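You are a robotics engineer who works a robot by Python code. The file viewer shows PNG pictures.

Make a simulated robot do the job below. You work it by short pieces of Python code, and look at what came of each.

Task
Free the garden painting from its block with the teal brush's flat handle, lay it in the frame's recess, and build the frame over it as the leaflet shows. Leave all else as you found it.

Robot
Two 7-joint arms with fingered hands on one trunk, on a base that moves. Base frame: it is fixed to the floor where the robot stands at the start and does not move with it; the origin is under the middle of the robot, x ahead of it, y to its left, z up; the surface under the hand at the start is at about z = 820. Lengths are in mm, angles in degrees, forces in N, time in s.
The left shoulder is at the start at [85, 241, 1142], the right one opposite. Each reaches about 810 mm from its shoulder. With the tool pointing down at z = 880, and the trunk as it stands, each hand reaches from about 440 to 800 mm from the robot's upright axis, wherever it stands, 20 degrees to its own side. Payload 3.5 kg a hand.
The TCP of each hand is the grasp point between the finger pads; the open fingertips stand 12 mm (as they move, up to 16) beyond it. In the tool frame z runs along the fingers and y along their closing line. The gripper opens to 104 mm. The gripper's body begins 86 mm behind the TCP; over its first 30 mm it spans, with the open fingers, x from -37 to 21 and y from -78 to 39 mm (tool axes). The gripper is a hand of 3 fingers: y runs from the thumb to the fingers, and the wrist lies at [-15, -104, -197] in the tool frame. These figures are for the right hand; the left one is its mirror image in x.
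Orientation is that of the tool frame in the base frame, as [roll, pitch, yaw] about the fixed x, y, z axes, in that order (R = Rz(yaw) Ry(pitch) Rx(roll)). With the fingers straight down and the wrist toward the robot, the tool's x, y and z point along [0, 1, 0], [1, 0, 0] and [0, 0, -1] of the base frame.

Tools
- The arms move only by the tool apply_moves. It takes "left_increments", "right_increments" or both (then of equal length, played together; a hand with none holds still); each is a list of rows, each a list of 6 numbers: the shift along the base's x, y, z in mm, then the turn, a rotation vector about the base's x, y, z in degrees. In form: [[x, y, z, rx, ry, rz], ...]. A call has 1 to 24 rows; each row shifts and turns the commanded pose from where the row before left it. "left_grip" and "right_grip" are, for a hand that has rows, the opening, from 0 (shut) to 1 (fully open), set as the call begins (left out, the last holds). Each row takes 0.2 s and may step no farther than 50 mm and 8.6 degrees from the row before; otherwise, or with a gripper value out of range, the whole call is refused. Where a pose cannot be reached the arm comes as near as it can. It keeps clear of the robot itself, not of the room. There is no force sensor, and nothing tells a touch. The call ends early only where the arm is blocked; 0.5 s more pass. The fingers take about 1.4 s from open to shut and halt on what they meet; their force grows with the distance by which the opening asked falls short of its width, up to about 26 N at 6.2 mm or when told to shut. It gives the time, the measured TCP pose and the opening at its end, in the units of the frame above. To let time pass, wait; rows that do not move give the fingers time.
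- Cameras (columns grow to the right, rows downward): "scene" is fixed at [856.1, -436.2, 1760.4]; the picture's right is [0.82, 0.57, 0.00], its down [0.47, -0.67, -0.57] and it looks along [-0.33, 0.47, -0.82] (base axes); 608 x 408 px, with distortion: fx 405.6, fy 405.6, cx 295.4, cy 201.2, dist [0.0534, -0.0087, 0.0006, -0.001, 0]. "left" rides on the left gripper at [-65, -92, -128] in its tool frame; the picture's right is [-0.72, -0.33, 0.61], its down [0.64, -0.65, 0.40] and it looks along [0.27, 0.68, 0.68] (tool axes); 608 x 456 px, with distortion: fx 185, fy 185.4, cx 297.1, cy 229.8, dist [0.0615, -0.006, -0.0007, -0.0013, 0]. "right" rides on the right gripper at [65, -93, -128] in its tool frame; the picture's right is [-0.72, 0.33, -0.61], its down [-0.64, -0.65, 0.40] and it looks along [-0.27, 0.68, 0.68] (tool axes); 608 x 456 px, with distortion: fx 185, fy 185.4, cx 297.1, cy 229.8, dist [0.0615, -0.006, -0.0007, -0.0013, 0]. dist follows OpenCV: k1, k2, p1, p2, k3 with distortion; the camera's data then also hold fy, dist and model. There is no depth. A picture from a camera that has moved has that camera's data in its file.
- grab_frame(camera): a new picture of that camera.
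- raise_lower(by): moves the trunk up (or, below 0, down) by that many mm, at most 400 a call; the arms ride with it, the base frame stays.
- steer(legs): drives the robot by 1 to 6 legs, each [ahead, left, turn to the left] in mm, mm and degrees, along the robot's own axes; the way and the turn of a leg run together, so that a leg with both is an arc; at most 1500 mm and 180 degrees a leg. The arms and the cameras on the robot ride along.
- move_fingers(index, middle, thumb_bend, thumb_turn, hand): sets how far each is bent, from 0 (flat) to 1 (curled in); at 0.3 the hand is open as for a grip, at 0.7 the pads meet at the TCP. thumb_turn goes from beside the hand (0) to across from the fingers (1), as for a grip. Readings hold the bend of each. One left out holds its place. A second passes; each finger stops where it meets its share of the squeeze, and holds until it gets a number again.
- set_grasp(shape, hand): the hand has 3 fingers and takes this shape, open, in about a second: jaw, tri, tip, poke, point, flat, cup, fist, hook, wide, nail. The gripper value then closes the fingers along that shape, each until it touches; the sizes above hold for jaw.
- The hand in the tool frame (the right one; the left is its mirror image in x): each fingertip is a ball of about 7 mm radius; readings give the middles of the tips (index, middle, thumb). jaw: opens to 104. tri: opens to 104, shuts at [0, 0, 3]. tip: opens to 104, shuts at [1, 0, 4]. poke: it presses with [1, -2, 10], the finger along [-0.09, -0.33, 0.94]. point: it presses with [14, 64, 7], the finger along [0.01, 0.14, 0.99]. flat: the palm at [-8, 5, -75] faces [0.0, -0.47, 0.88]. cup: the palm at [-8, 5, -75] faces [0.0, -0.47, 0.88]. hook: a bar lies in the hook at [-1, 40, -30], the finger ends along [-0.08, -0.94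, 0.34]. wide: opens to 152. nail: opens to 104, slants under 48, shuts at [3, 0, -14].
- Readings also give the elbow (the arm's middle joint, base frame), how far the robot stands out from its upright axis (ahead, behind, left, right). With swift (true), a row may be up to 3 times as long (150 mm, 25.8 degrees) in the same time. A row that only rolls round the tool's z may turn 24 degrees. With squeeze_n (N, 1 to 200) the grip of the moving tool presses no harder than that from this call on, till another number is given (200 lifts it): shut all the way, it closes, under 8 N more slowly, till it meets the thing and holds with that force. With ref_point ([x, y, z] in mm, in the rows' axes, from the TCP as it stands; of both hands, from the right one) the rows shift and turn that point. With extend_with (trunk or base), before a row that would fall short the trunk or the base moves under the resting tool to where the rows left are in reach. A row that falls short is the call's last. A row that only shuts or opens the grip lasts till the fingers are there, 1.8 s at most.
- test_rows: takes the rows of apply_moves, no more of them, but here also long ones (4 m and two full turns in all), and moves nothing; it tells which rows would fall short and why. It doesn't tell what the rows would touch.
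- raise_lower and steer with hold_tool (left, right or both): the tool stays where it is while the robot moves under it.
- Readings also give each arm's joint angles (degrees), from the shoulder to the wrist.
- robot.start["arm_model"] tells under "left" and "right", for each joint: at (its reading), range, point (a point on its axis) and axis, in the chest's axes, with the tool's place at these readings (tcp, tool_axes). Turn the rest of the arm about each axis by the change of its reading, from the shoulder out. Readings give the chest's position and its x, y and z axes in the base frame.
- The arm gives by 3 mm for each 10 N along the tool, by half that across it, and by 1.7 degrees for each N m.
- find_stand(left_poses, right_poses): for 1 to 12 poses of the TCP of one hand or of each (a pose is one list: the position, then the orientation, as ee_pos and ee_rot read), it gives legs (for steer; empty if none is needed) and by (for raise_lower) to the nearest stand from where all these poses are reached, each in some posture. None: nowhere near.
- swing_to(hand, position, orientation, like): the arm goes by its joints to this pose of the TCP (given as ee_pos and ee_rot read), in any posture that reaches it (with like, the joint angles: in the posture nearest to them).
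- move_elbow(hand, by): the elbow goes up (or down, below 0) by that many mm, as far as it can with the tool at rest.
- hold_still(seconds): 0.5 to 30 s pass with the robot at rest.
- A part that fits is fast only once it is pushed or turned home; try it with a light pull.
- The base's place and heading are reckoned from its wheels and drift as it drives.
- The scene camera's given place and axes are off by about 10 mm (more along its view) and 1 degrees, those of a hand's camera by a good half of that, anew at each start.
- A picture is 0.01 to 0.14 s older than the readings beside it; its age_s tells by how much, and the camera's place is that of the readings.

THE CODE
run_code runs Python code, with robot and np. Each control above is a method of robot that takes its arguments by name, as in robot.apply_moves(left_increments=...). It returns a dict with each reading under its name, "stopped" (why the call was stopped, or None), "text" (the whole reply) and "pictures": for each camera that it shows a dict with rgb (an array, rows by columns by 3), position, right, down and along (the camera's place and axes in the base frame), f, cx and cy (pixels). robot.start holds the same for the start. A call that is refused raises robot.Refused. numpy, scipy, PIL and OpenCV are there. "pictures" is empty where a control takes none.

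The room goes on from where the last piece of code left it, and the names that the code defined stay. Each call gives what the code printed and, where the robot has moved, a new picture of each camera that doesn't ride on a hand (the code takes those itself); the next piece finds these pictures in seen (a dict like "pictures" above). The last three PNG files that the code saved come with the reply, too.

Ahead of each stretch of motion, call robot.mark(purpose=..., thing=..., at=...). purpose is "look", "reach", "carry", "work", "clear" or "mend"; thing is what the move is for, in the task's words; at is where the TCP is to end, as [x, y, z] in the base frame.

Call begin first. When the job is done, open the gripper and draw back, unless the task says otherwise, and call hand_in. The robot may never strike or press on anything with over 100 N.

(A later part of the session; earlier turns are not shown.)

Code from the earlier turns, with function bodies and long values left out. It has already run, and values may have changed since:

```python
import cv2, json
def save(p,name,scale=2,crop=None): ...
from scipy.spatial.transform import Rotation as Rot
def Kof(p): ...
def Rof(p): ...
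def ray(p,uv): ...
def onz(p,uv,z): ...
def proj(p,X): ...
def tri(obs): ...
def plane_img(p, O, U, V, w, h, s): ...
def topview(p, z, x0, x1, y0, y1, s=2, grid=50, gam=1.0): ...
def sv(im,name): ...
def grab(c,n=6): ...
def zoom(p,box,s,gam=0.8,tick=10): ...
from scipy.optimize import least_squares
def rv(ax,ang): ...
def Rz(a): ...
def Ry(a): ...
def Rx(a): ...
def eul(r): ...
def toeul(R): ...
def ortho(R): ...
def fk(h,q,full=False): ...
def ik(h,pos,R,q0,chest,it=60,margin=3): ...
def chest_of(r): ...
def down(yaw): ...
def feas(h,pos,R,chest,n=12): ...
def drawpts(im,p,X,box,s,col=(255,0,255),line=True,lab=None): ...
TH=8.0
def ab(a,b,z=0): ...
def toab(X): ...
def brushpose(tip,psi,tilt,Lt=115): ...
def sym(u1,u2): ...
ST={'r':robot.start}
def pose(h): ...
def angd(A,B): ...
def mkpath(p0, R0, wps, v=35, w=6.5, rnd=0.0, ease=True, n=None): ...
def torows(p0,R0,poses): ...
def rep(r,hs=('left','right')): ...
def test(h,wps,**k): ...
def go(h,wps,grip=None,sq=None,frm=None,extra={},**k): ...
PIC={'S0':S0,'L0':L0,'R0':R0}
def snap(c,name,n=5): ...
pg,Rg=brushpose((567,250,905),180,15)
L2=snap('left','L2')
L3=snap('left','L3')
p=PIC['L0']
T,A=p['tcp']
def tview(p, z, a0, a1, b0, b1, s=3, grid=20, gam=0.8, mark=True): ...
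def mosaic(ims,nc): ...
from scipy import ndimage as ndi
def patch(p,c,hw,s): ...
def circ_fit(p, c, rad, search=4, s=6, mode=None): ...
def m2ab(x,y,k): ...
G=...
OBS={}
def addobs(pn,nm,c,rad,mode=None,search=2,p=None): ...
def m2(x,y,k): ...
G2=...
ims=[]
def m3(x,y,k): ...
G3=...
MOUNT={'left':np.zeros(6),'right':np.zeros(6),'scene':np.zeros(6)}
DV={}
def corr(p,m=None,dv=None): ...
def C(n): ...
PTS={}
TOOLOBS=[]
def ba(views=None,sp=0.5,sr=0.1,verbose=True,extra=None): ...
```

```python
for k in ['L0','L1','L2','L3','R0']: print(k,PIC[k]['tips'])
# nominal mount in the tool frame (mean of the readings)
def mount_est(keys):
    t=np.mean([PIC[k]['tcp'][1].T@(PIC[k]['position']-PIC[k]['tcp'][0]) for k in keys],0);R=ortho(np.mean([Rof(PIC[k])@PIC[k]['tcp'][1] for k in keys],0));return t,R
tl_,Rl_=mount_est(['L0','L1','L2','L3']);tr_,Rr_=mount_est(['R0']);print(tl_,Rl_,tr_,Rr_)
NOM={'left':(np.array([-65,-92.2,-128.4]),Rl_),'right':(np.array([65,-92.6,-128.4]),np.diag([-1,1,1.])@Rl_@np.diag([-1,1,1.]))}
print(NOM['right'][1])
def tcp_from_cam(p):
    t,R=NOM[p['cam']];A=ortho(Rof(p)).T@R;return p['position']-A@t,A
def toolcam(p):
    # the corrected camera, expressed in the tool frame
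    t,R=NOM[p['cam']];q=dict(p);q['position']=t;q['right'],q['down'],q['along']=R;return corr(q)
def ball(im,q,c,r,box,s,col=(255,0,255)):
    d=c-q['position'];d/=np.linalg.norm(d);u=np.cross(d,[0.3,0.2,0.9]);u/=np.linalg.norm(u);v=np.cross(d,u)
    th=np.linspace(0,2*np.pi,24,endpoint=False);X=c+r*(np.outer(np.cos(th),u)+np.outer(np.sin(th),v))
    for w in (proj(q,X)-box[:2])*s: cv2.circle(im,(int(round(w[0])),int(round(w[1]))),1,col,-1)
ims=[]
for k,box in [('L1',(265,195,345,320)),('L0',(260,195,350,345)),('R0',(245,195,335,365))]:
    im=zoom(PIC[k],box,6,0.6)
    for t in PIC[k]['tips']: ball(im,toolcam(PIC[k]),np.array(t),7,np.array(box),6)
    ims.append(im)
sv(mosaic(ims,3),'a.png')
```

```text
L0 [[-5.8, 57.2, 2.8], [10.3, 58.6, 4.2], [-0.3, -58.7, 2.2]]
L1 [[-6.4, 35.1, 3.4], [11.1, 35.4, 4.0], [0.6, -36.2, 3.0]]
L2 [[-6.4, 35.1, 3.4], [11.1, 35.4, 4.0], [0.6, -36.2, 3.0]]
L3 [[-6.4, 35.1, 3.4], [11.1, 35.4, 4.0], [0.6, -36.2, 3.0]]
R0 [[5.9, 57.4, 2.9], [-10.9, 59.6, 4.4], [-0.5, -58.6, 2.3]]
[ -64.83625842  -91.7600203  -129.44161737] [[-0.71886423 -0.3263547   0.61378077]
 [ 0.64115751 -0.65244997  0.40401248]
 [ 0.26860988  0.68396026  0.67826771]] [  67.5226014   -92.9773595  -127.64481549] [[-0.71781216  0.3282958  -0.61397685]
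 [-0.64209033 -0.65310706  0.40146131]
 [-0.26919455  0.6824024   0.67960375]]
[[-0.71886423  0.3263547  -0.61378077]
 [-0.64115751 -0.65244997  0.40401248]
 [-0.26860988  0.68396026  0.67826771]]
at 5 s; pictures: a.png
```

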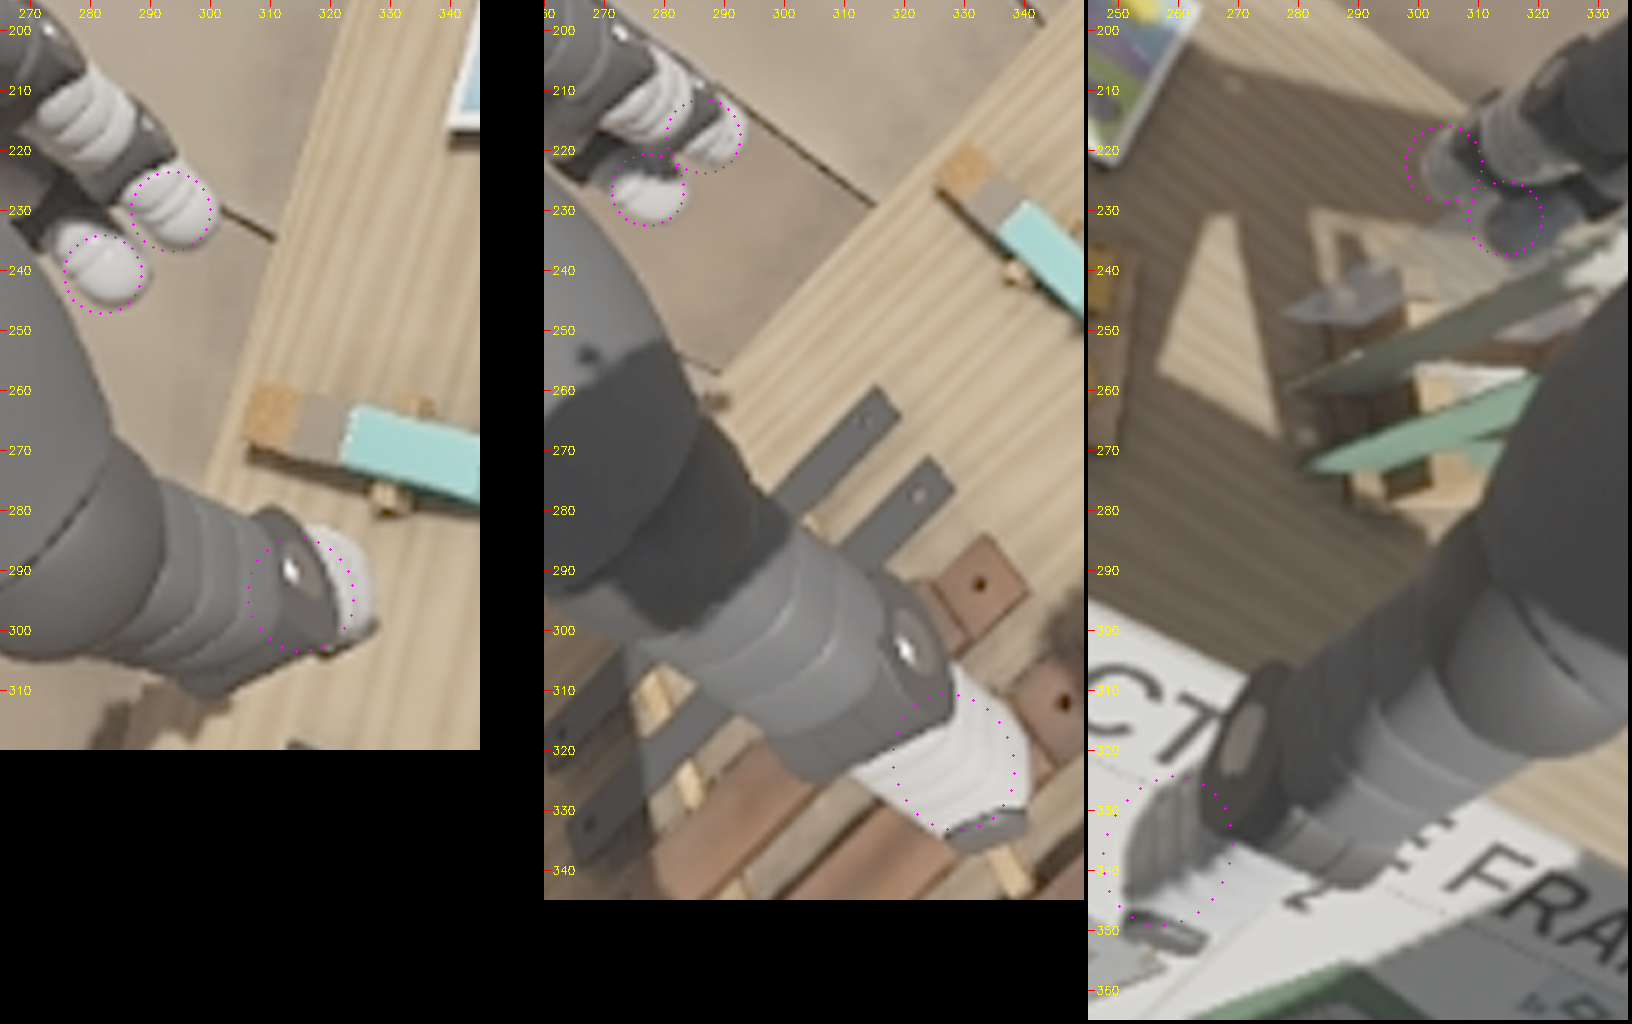

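```python
TOOLOBS[:]=[('L1',np.array([-6.2,35.2,3.4]),np.array([294.6,229.6])),('L1',np.array([11,35.4,4.1]),np.array([283.0,239.7])),('L1',np.array([0.3,-36.2,3.0]),np.array([316.8,293])),
('L0',np.array([-5.9,57.5,2.9]),np.array([287.7,217.3])),('L0',np.array([10.7,59,4.2]),np.array([278,226.5])),
('R0',np.array([5.9,57.5,2.9]),np.array([306.7,222])),('R0',np.array([-10.8,59.3,4.3]),np.array([317.3,231.7])),('R0',np.array([-0.2,-58.7,2.3]),np.array([263.6,335.5]))]
def flat_extra(X):
    z=np.array([X[n][2] for n in ['f1','f2','f3','f4','sun']]);n_=np.array([X[n][2] for n in ['N1','N2','N3','N4']])
    return np.r_[(z-z.mean())/0.2,(n_-n_.mean())/0.2,(X['s1R'][2]-X['s2R'][2])/0.2,(X['l1R'][2]-X['l2R'][2])/0.2]
ba(extra=flat_extra)
sv(mosaic([tview(C(k),831,550,790,215,290,5.5,10,mark=False) for k in ['L1','L2','L3','S0']],4),'a.png')
sv(zoom(L2,(310,250,435,315),11),'b.png')
sv(zoom(L2,(305,120,385,230),10),'c.png')
```

```text
left [-0.96  9.52 -3.65  0.5   0.33  0.37] +- [0.52 0.66 1.05 0.16 0.13 0.15]
right [ 1.09  0.19  1.75 -0.31 -0.25  0.08] +- [0.65 1.01 0.97 0.24 0.17 0.17]
scene [ 0.64 -2.65 14.47  0.15  0.78  0.05] +- [4.67 4.8  3.3  0.25 0.24 0.21]
L0 [ 0.6   0.31 -0.8   0.04 -0.08  0.08] rms 0.13 max 0.35 f3
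L1 [-0.56 -0.37  1.07 -0.08  0.06  0.01] rms 0.12 max 0.45 s1R
L2 [-0.53  0.22 -0.18  0.1   0.06 -0.09] rms 0.11 max 0.28 P3
L3 [ 0.34  0.03 -0.11  0.   -0.03 -0.04] rms 0.11 max 0.26 f4
R0 [ 0.13 -0.21  0.18 -0.02 -0.02 -0.02] rms 0.15 max 0.37 l1R
S0 [-0.  0. -0.  0. -0. -0.] rms 0.11 max 0.3 N1
N1 [438.3 101.  839.6] [0.8 0.7 1.1]
N2 [453.5  61.4 839.6] [0.8 0.7 1.1]
N3 [489.6  68.2 839.7] [0.8 0.7 1.1]
N4 [481.4 -78.  839.7] [1.  0.9 1.1]
P1 [477.8 109.5 836.5] [0.7 0.7 1.1]
P2 [463.9  15.7 828.5] [0.9 0.8 1.2]
P3 [508.8  -1.9 837.5] [0.9 0.9 1.2]
P4 [531.3 -62.9 836.3] [1.  0.9 1.2]
f1 [631.2 106.1 832.3] [0.9 0.8 1.1]
f2 [623.5  88.6 832.4] [0.9 0.8 1.1]
f3 [613.9 102.8 832.4] [0.8 0.8 1.1]
f4 [613.   74.8 832.4] [0.9 0.8 1.1]
h2R [484.1 402.8 844.8] [1.3 2.3 5.8]
l1R [544.7 378.1 835.5] [1.1 0.7 1.5]
l2R [602.6 377.9 835.5] [1.2 0.7 1.5]
s1R [655.2 377.5 832.4] [1.2 0.7 1.5]
s2R [704.9 377.2 832.5] [1.4 0.8 1.5]
sun [694.8 -20.7 832.4] [1.1 1.1 1.1]
at 5 s; pictures: a.png, b.png, c.png
```

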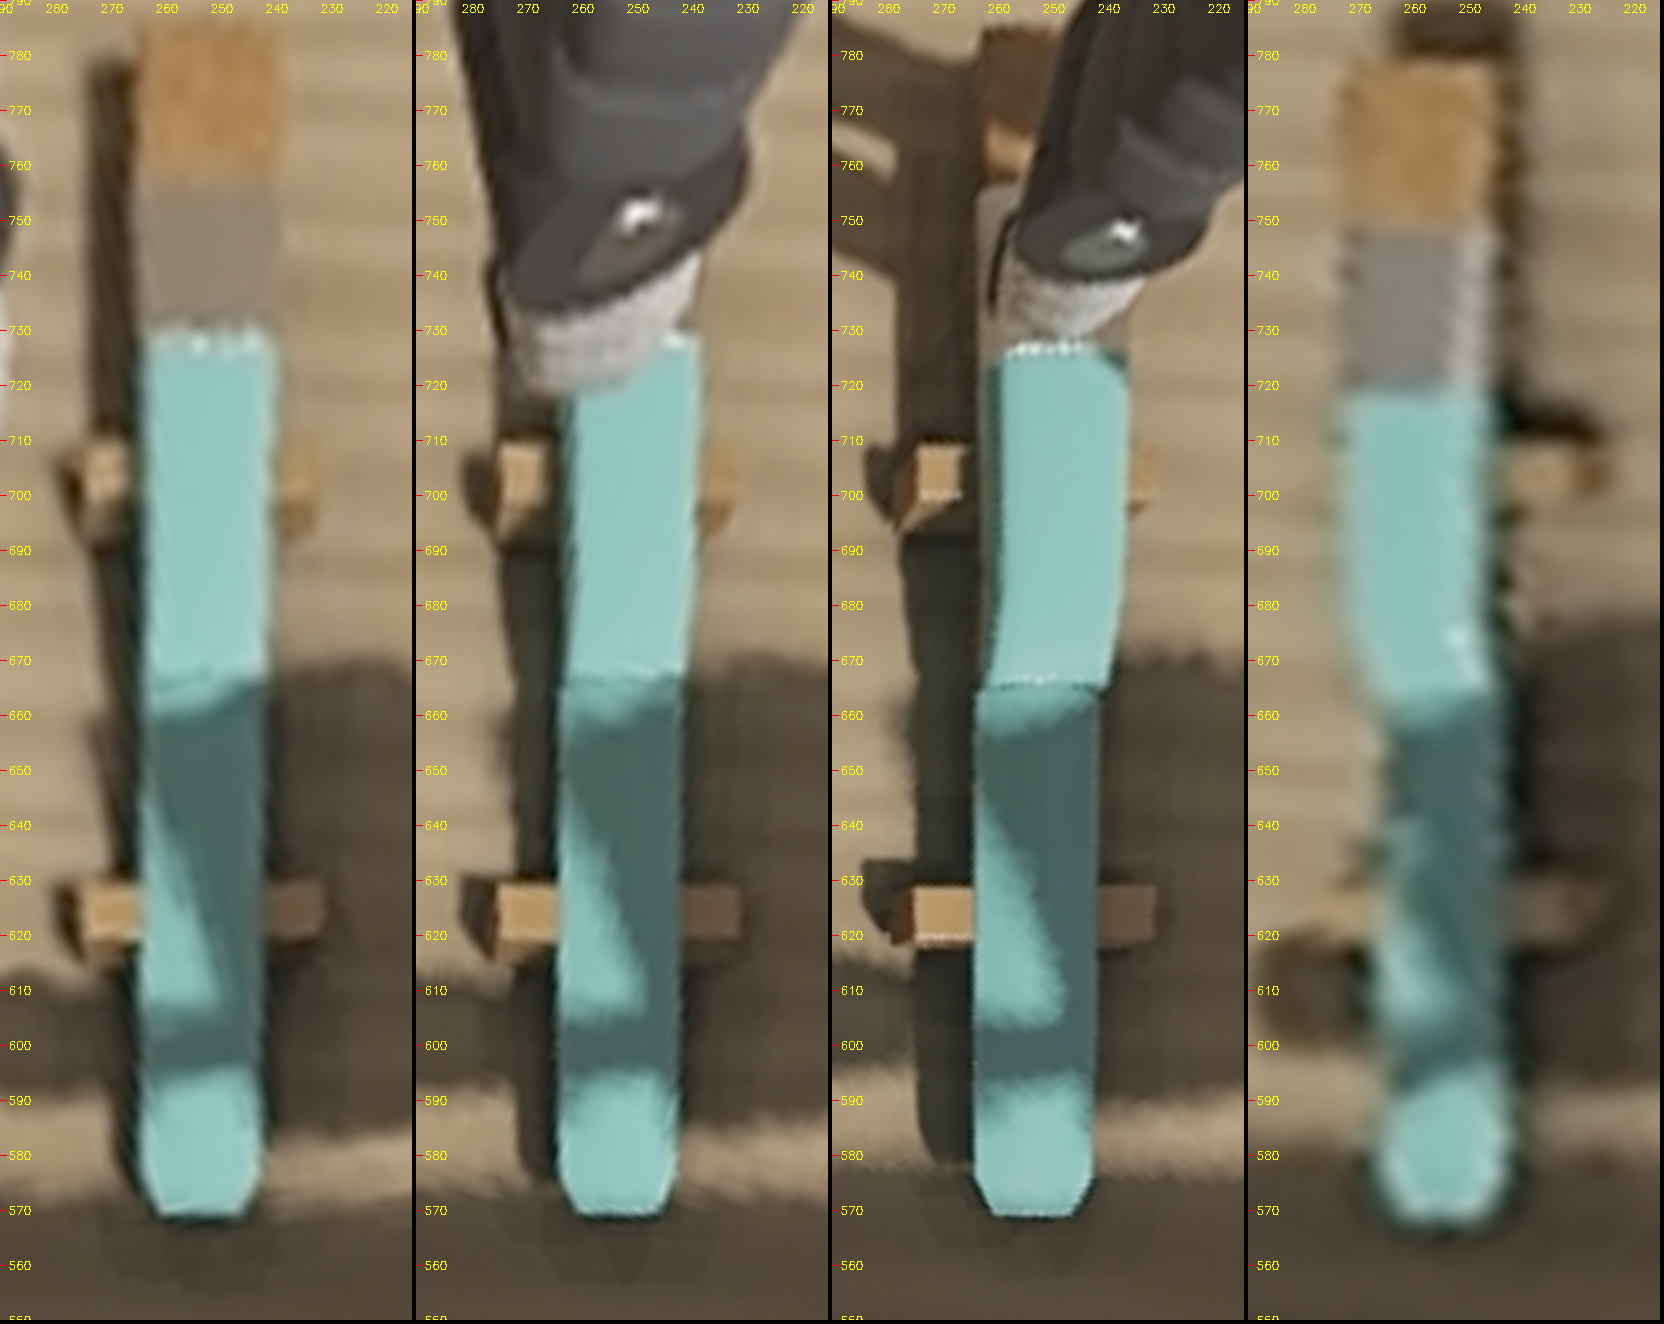

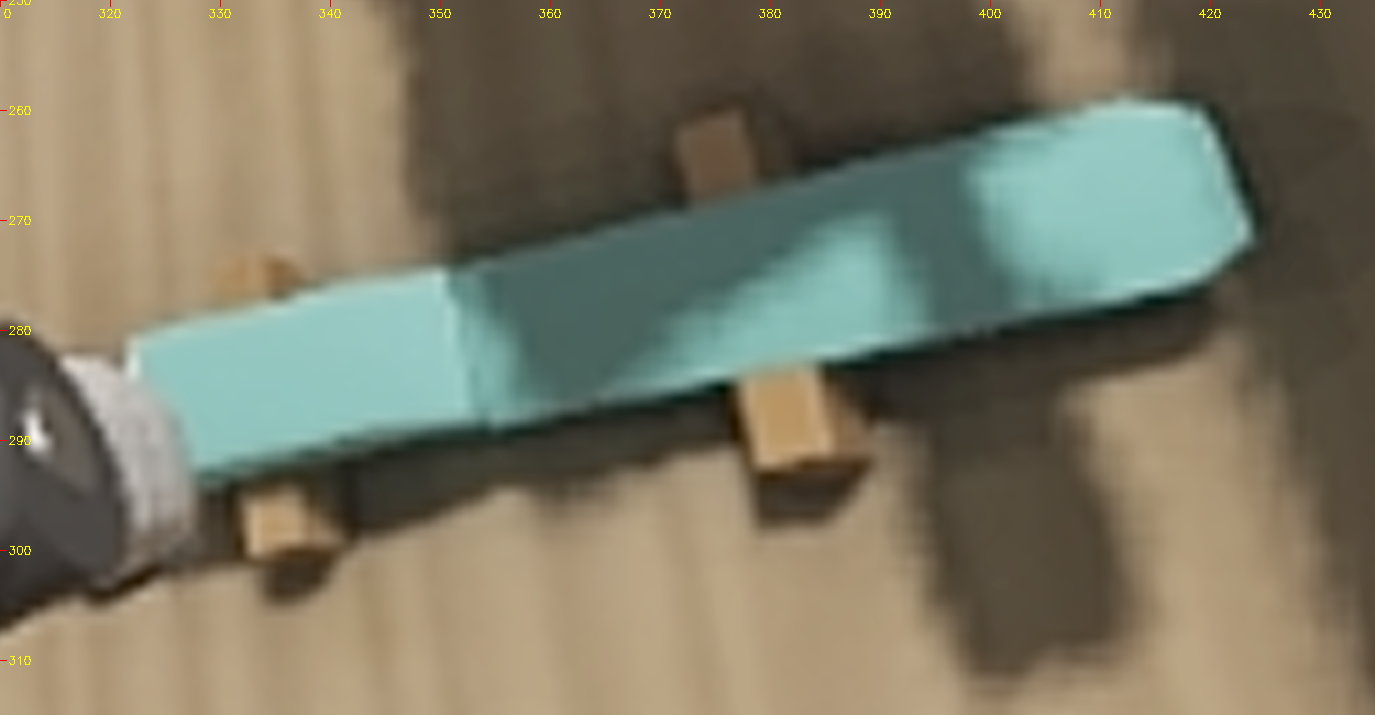

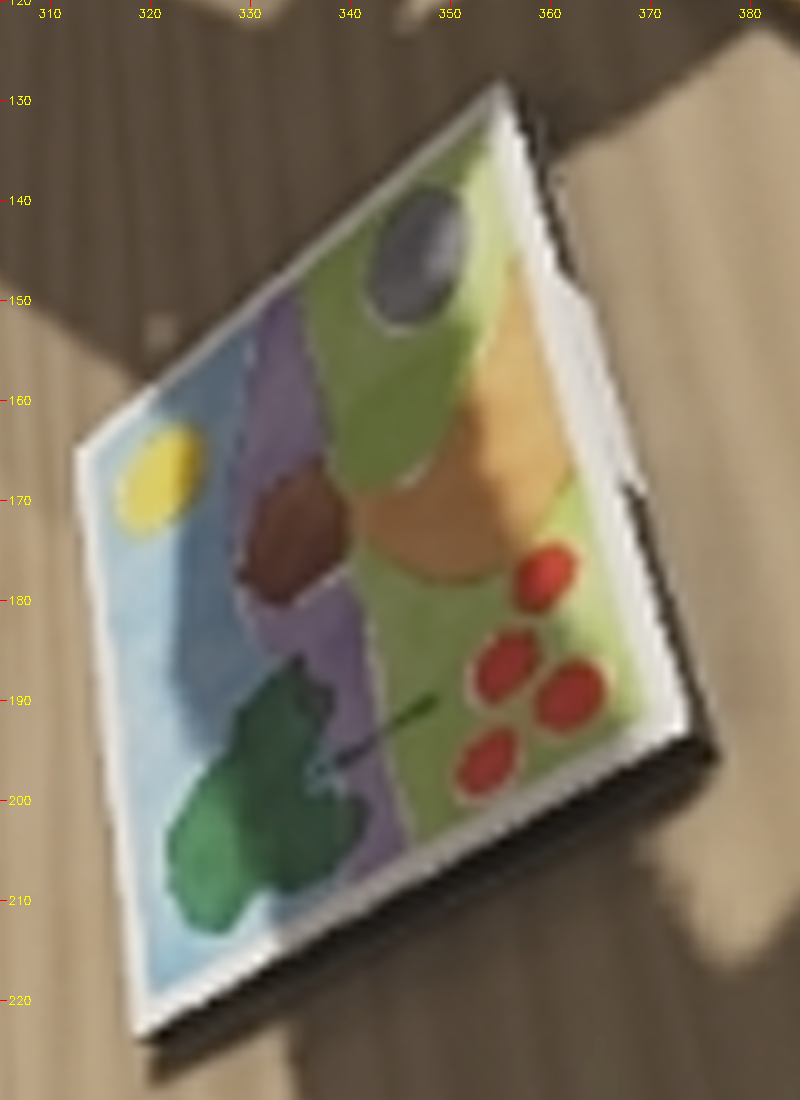

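```python
def t1(h,p,R,pr=True):
    p0,R0=pose(h);t=robot.test_rows(**{h+'_increments':torows(p0,R0,[(np.array(p,float),R)])})
    if pr: print(np.round(p),t['text'].split('\nleft fing')[0].split('\nright fing')[0])
    return t
for x in [740,760,780,800,830,860,900,950]:
    t=t1('left',[x,256,835],down(0))
print(t.keys())
```

```text
[740 256 835] every row is in reach
[760 256 835] every row is in reach
[780 256 835] left hand would fall short: row 1 (row 1: the arm is stretched; short by 22.0 mm and 10.0 degrees; the last pose is in reach with the trunk moved by -150.0 mm; with extend_with the robot looks for a place from which the rows are in reach)
[800 256 835] left hand would fall short: row 1 (row 1: the arm is stretched; short by 49.0 mm and 22.0 degrees; the last pose is in reach with the trunk moved by -200.0 mm; with extend_with the robot looks for a place from which the rows are in reach)
[830 256 835] left hand would fall short: row 1 (row 1: the arm is stretched; short by 95.0 mm and 36.0 degrees; the last pose is in reach with the trunk moved by -150.0 mm; with extend_with the robot looks for a place from which the rows are in reach)
[860 256 835] left hand would fall short: row 1 (row 1: the arm is stretched; short by 139.0 mm and 46.0 degrees; no clear posture reaches the last pose from here; it does with the base 100.0 mm ahead and 0.0 to the left and the trunk moved by -150.0; with extend_with the robot looks for a place from which the rows are in reach)
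[900 256 835] left hand would fall short: row 1 (row 1: the arm is stretched; short by 192.0 mm and 57.0 degrees; no clear posture reaches the last pose from here; it does with the base 200.0 mm ahead and 0.0 to the left; with extend_with the robot looks for a place from which the rows are in reach)
[950 256 835] left hand would fall short: row 1 (row 1: the arm is stretched; short by 250.0 mm and 64.0 degrees; no clear posture reaches the last pose from here; it does with the base 200.0 mm ahead and 0.0 to the left and the trunk moved by -150.0; with extend_with the robot looks for a place from which the rows are in reach)
dict_keys(['stopped', 'text', 'left hand would fall short', 'left fingertips at the last pose, as now bent (base frame)', 'pictures'])
at 5 s; pictures: scene
```

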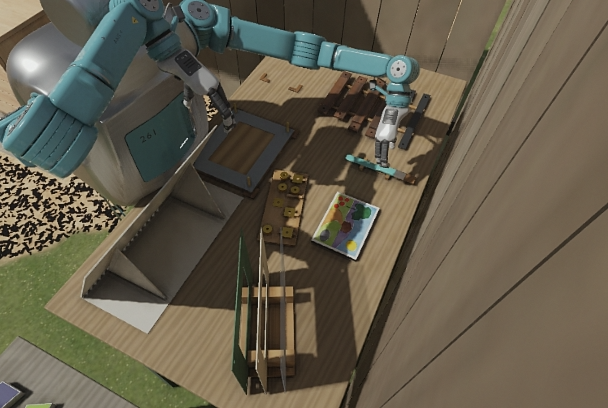

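```python
sv(tview(C('S0'),824,80,420,380,700,4,20),'a.png')
sv(mosaic([tview(C(k),832.4,585,735,-65,135,3.8,10,mark=False) for k in ['L1','L2','L3','R0']],2),'b.png')
sv(tview(C('S0'),820.5,60,900,-560,800,1.2,50),'c.png')
```

```text
at 5 s; pictures: a.png, b.png, c.png
```

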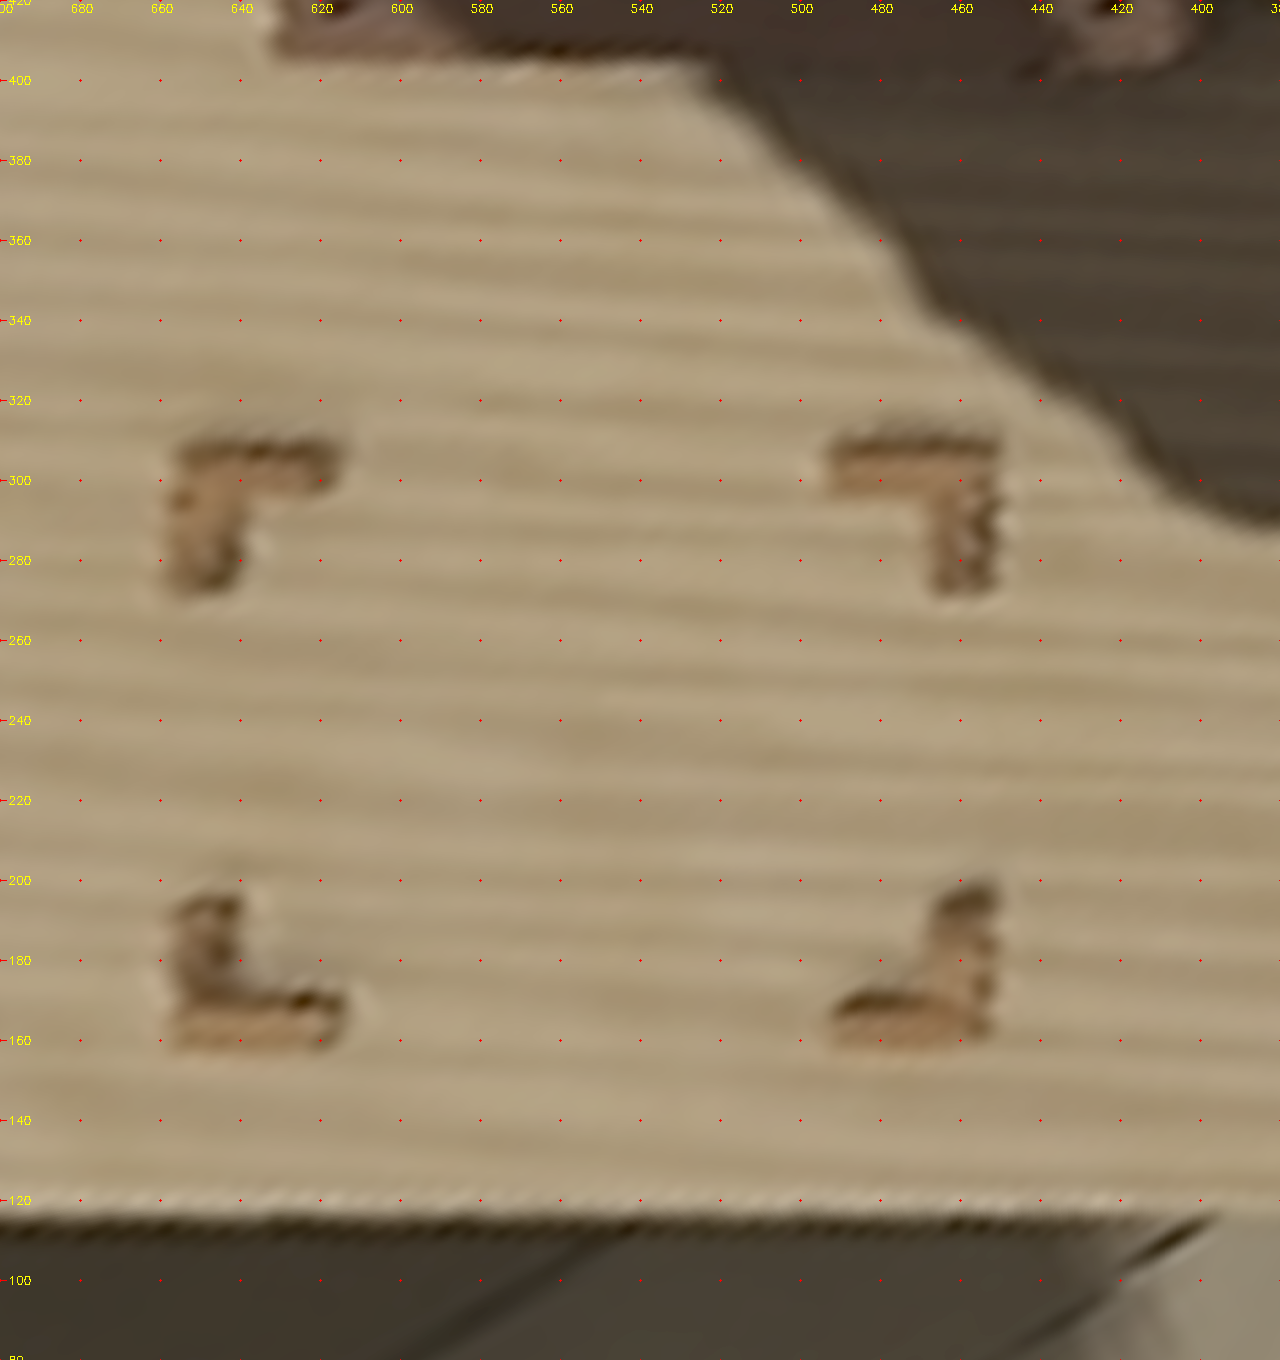

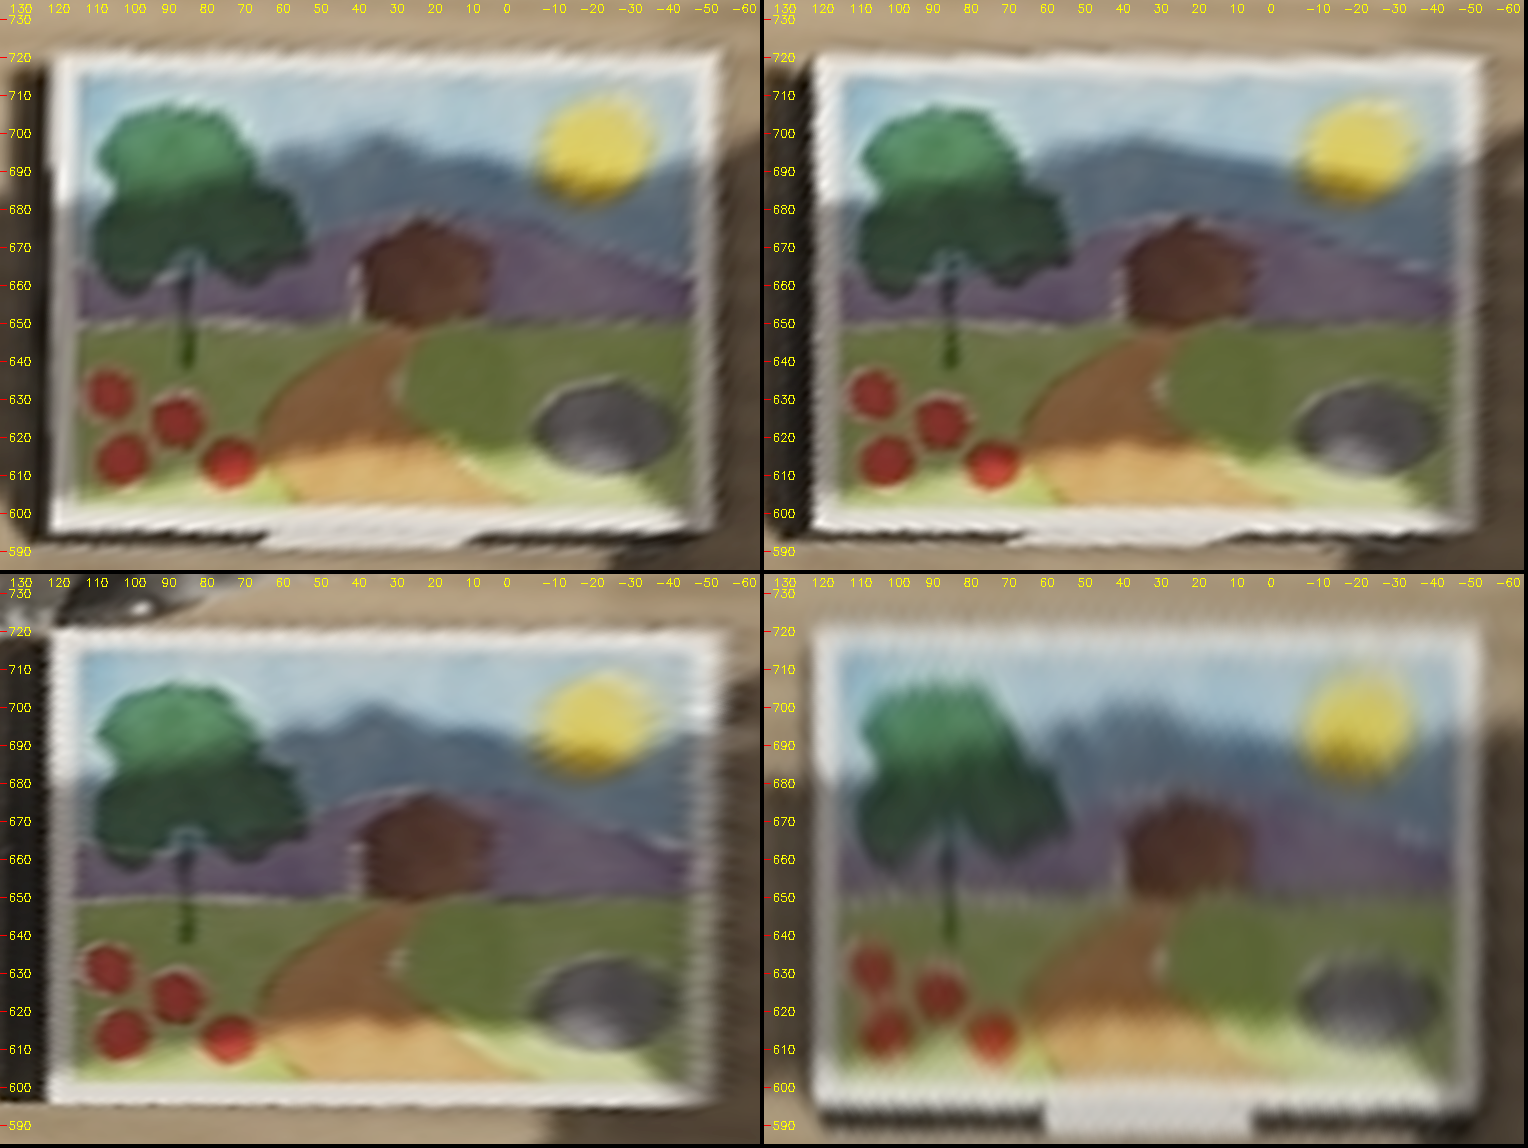

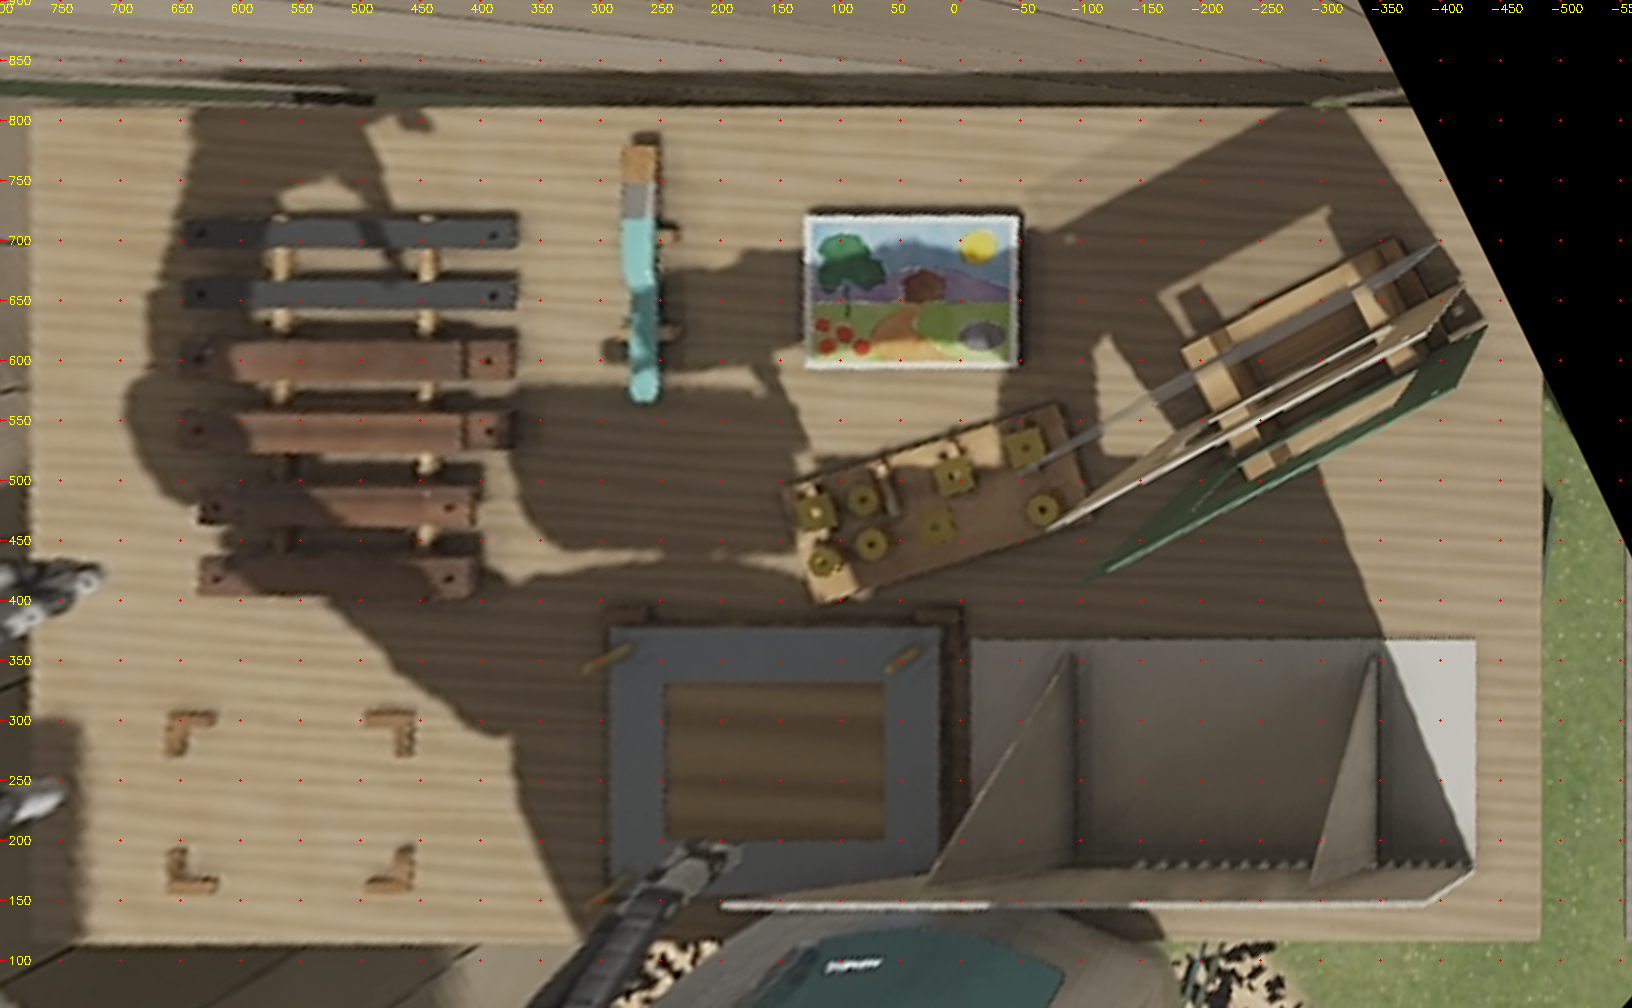

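```python
def zscan(ps,a0,a1,b0,b1,zs,s=1.5):
    out=[]
    for z in zs:
        I=[np.log(plane_img(p,ab(a1,b1,z),ab(0,-1),ab(-1,0),b1-b0,a1-a0,s).astype(float).mean(2)+5) for p in ps]
        I=[ndi.gaussian_filter(i,1.5)-ndi.gaussian_filter(i,10) for i in I];I=[(i-i.mean())/i.std() for i in I]
        out.append(np.mean([(I[i]*I[j]).mean() for i in range(len(I)) for j in range(i)]))
    return zs[int(np.argmax(out))],round(max(out),3)
zs=np.arange(815,826,.25)
print(zscan([C('L1'),C('L3'),C('L0')],545,590,140,225,zs),zscan([C('L1'),C('L2'),C('L0')],410,470,150,300,zs),zscan([C('L1'),C('L2'),C('L3')],575,720,-160,-75,zs),zscan([C('L1'),C('L2'),C('L3')],640,720,150,215,zs))
# left fence: plan view bearings, seen on a vertical plane b=const
ims=[]
for bb in [780,800,830]:
    for k in ['S0','L0']:
        ims.append(plane_img(C(k),ab(0,bb,1100),ab(1,0),[0,0,-1],900,300,0.85))
sv(mosaic(ims,2),'a.png')
ch0=chest_of(ST['r'])
Rb=down(TH)
for p in [ab(658,34.5,832),ab(232,554,832)]: t1('left',p,Rb)
for nm,tip,psis in [('near',(185,480),[-60,-45,0,45,60]),('near',(185,630),[-60,-45,0,45,60]),('left',(280,630),[-30,-45,-135,-150]),('far',(280,480),[-120,-135,-225,-240]),('far',(280,630),[-120,-240]),('right',(185,480),[30,45,135,150]),('right',(280,480),[30,45,135,150])]:
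    for psi in psis:
        p_,R1=brushpose((*tip,834),psi,14);f=feas('left',p_,R1,ch0,8);w=p_+R1@np.array([15,-104,-197.])
        print(nm,tip,psi,'wrist',np.round(toab(w)),None if f is None else (np.round(f[0]),round(f[1])))
```

```text
(np.float64(818.5), np.float64(0.96)) (np.float64(819.75), np.float64(0.463)) (np.float64(823.0), np.float64(0.706)) (np.float64(819.75), np.float64(0.957))
[647. 126. 832.] every row is in reach
[153. 581. 832.] every row is in reach
near (185, 480) -60 wrist [  54.  499. 1029.] (array([-21.,  -0.,  96., 129.,  50., -88., -35.]), 15)
near (185, 480) -45 wrist [  54.  464. 1029.] (array([-22.,  -6.,  96., 136.,  41., -87., -21.]), 8)
near (185, 480) 0 wrist [ 103.  376. 1029.] None
near (185, 480) 45 wrist [ 201.  349. 1029.] None
near (185, 480) 60 wrist [ 234.  357. 1029.] None
near (185, 630) -60 wrist [  54.  649. 1029.] (array([-31.,  24.,  94.,  93.,  56., -75., -40.]), 35)
near (185, 630) -45 wrist [  54.  614. 1029.] (array([ -4.,  22., 106., 103.,  28., -92., -44.]), 23)
near (185, 630) 0 wrist [ 103.  526. 1029.] (array([ 22.,  14., 106., 125., -17., -94., -26.]), 19)
near (185, 630) 45 wrist [ 201.  499. 1029.] (array([  66.,  130., -105.,  128.,   69.,  -82.,  143.]), 16)
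near (185, 630) 60 wrist [ 234.  507. 1029.] (array([  80.,  127., -106.,  124., -102.,   95.,  -28.]), 20)
left (280, 630) -30 wrist [ 157.  581. 1029.] (array([ -52.,  132.,  -72.,  112.,  -40.,  -46., -131.]), 14)
left (280, 630) -45 wrist [ 149.  614. 1029.] (array([ 96.,  45., 111., 104., 139.,  70.,  64.]), 25)
left (280, 630) -135 wrist [ 264.  761. 1029.] (array([-41.,  75.,  45.,  40., -50.,  75.,  67.]), 25)
left (280, 630) -150 wrist [ 299.  761. 1029.] (array([  -9.,   78.,   20.,   30.,  123.,  -87., -125.]), 28)
far (280, 480) -120 wrist [ 231.  603. 1029.] (array([139.,  47., 114., 103.,  93.,  69.,   4.]), 31)
far (280, 480) -135 wrist [ 264.  611. 1029.] (array([-27.,  42.,  63.,  97., -94.,  82., 105.]), 33)
far (280, 480) -225 wrist [ 411.  496. 1029.] (array([  90.,   96., -102.,  101.,  125.,  -81., -137.]), 34)
far (280, 480) -240 wrist [ 411.  461. 1029.] (array([  57.,   95.,  -71.,  107.,  123.,  -83., -144.]), 28)
far (280, 630) -120 wrist [ 231.  753. 1029.] (array([  9., 102., -80.,  50.,  36.,  59.,  45.]), 45)
far (280, 630) -240 wrist [ 411.  611. 1029.] (array([ 110.,   95., -121.,   75.,  117., -102., -169.]), 3)
right (185, 480) 30 wrist [ 166.  349. 1029.] None
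right (185, 480) 45 wrist [ 201.  349. 1029.] None
right (185, 480) 135 wrist [ 316.  496. 1029.] (array([  77.,  112.,  -97.,  117.,  124.,  -75., -142.]), 27)
right (185, 480) 150 wrist [ 308.  529. 1029.] (array([  83.,  114., -102.,  112.,  128.,  -72., -136.]), 32)
right (280, 480) 30 wrist [ 261.  349. 1029.] None
right (280, 480) 45 wrist [ 296.  349. 1029.] None
right (280, 480) 135 wrist [ 411.  496. 1029.] (array([ 66.,  96., -80., 101., -53.,  79.,  41.]), 36)
right (280, 480) 150 wrist [ 403.  529. 1029.] (array([  77.,   98.,  -91.,   96.,  131.,  -75., -133.]), 33)
at 5 s; pictures: scene, a.png
```

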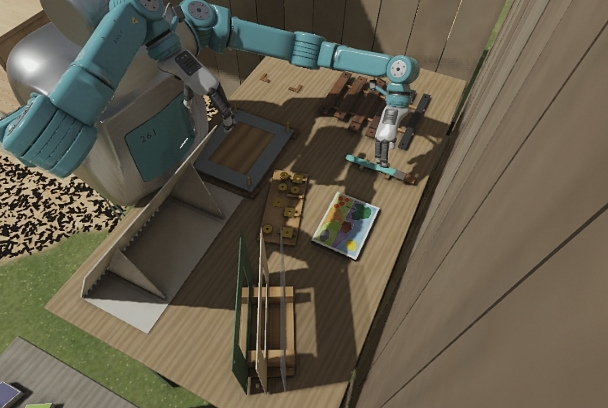

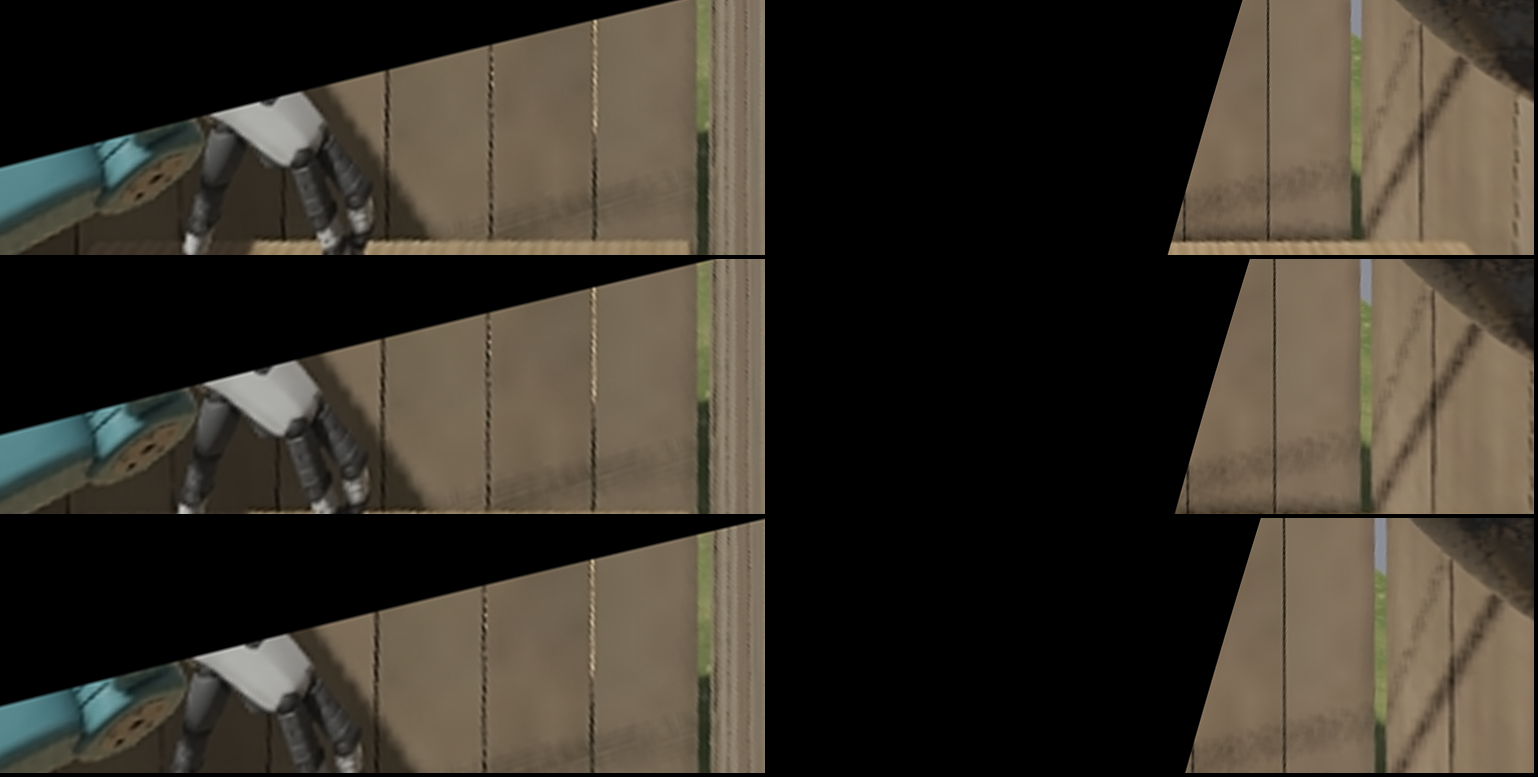

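```python
CMD={'left':(pg+np.array([1.6,0.4,0.15]),Rot.from_rotvec(np.radians([0.16,0.02,0.17])).as_matrix()@Rg),'right':pose('right')}
ERR={'left':[],'right':[]}
def test(h,wps,**k):
    p0,R0=CMD[h];rows=torows(p0,R0,mkpath(p0,R0,wps,**k))
    if len(rows)>24:
        k['n']=24;rows=torows(p0,R0,mkpath(p0,R0,wps,**k))
    t=robot.test_rows(**{h+'_increments':rows});print(len(rows),t['text'].split('\n'+h+' fingertips')[0]);return t
def showerr(h):
    p,R=pose(h);pt,Rt=CMD[h];e=np.r_[toab(p-pt),toab(np.degrees(Rot.from_matrix(R@Rt.T).as_rotvec()))];ERR[h].append(e)
    print('  ab',np.round(toab(p),1),'err',np.round(e[:3],1),np.round(e[3:],2))
def play(h,poses,grip=None,sq=None,extra={}):
    nch=int(np.ceil(len(poses)/24));per=int(np.ceil(len(poses)/nch))
    for i in range(0,len(poses),per):
        a={h+'_increments':torows(*CMD[h],poses[i:i+per])};a.update(extra)
        if grip is not None: a[h+'_grip']=float(grip)
        if sq is not None: a['squeeze_n']=sq
        r=robot.apply_moves(**a);ST['r']=r;CMD[h]=poses[i:i+per][-1]
        if r['stopped']: print(r['text']);break
    rep(r,(h,));showerr(h)
    if r['stopped']: CMD[h]=pose(h)
    return r
def go(h,wps,grip=None,sq=None,extra={},**k): return play(h,mkpath(*CMD[h],wps,**k),grip,sq,extra)
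def grip(h,g,sq=None,n=1):
    r=play(h,[CMD[h]]*n,g,sq);print('  tips',r[h+'_fingertips'],'bend',r[h+'_bend']);return r
robot.mark(purpose='reach',thing='block with the garden painting',at=ab(658,34.5,832).round().tolist())
r=robot.set_grasp(shape='wide',hand='left');rep(r,('left',));print(r['left_fingertips'],r['left_bend'])
wp=[(ab(658,34.5,880),down(TH))]
test('left',wp)
r=go('left',wp,grip=0.93);print(r['left_fingertips'],r['left_bend'])
L4=snap('left','L4');save(L4,'a.png',2.2)
```

```text
t 6.1 stopped None base [-1.9, -2.5, 0.1] chest [65.7, 0.3, 1142.9]
  left [642.7, 342.6, 904.4] [-179.7, -15.1, 8.3] w 148.8 q [75.0, 39.6, -39.4, 53.0, 87.8, -83.1, -84.5] elb [315.5, 419.6, 1055.1]
[[-5.7, 81.6, -13.4], [11.8, 79.5, -11.5], [1.4, -82.2, -12.4]] [0.14, 0.18, 0.0, 1.0]
16 every row is in reach
t 9.8 stopped None base [-1.9, -2.5, 0.1] chest [65.6, -0.6, 1146.2]
  left [646.2, 127.6, 882.0] [179.9, -0.4, 98.4] w 141.2 q [67.2, 16.4, -49.2, 82.1, 21.9, -87.9, 49.9] elb [342.9, 305.4, 994.7]
  ab [657.7  36.4 882. ] err [-0.3  1.9  2. ] [ 0.4 -0.1  0.4]
[[-5.2, 77.3, -10.1], [10.7, 77.8, -8.2], [-0.6, -77.6, -9.1]] [0.19, 0.19, 0.0, 1.0]
at 10 s; pictures: scene, a.png
```

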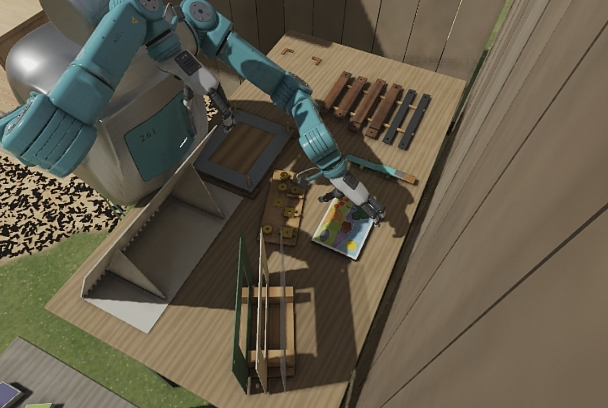

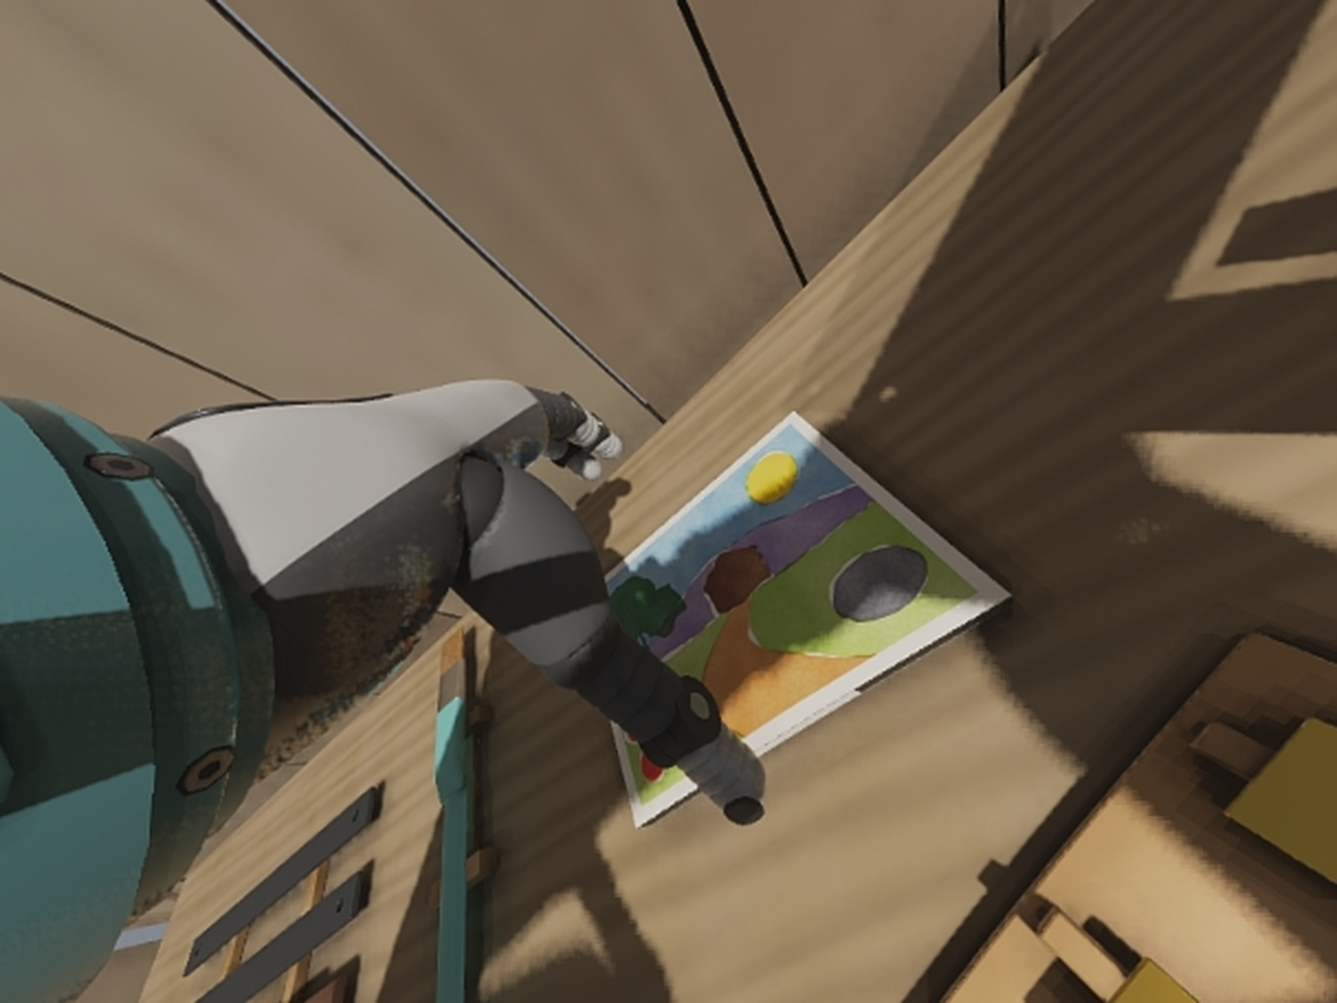

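```python
L4=snap('left','L4',16)
sv(zoom(L4,(335,255,470,355),11,1.3),'a.png')
sv(tview(C('L4'),832.4,575,735,-65,135,6,10,mark=True),'b.png')
sv(zoom(L4,(180,270,240,456),7),'c.png')
T,A=tcp_from_cam(L4);print(toab(T),toeul(A))
```

```text
[659.75045324  36.70248968 882.22911761] [179.92625314  -0.27227922  98.37673711]
at 10 s; pictures: a.png, b.png, c.png
```

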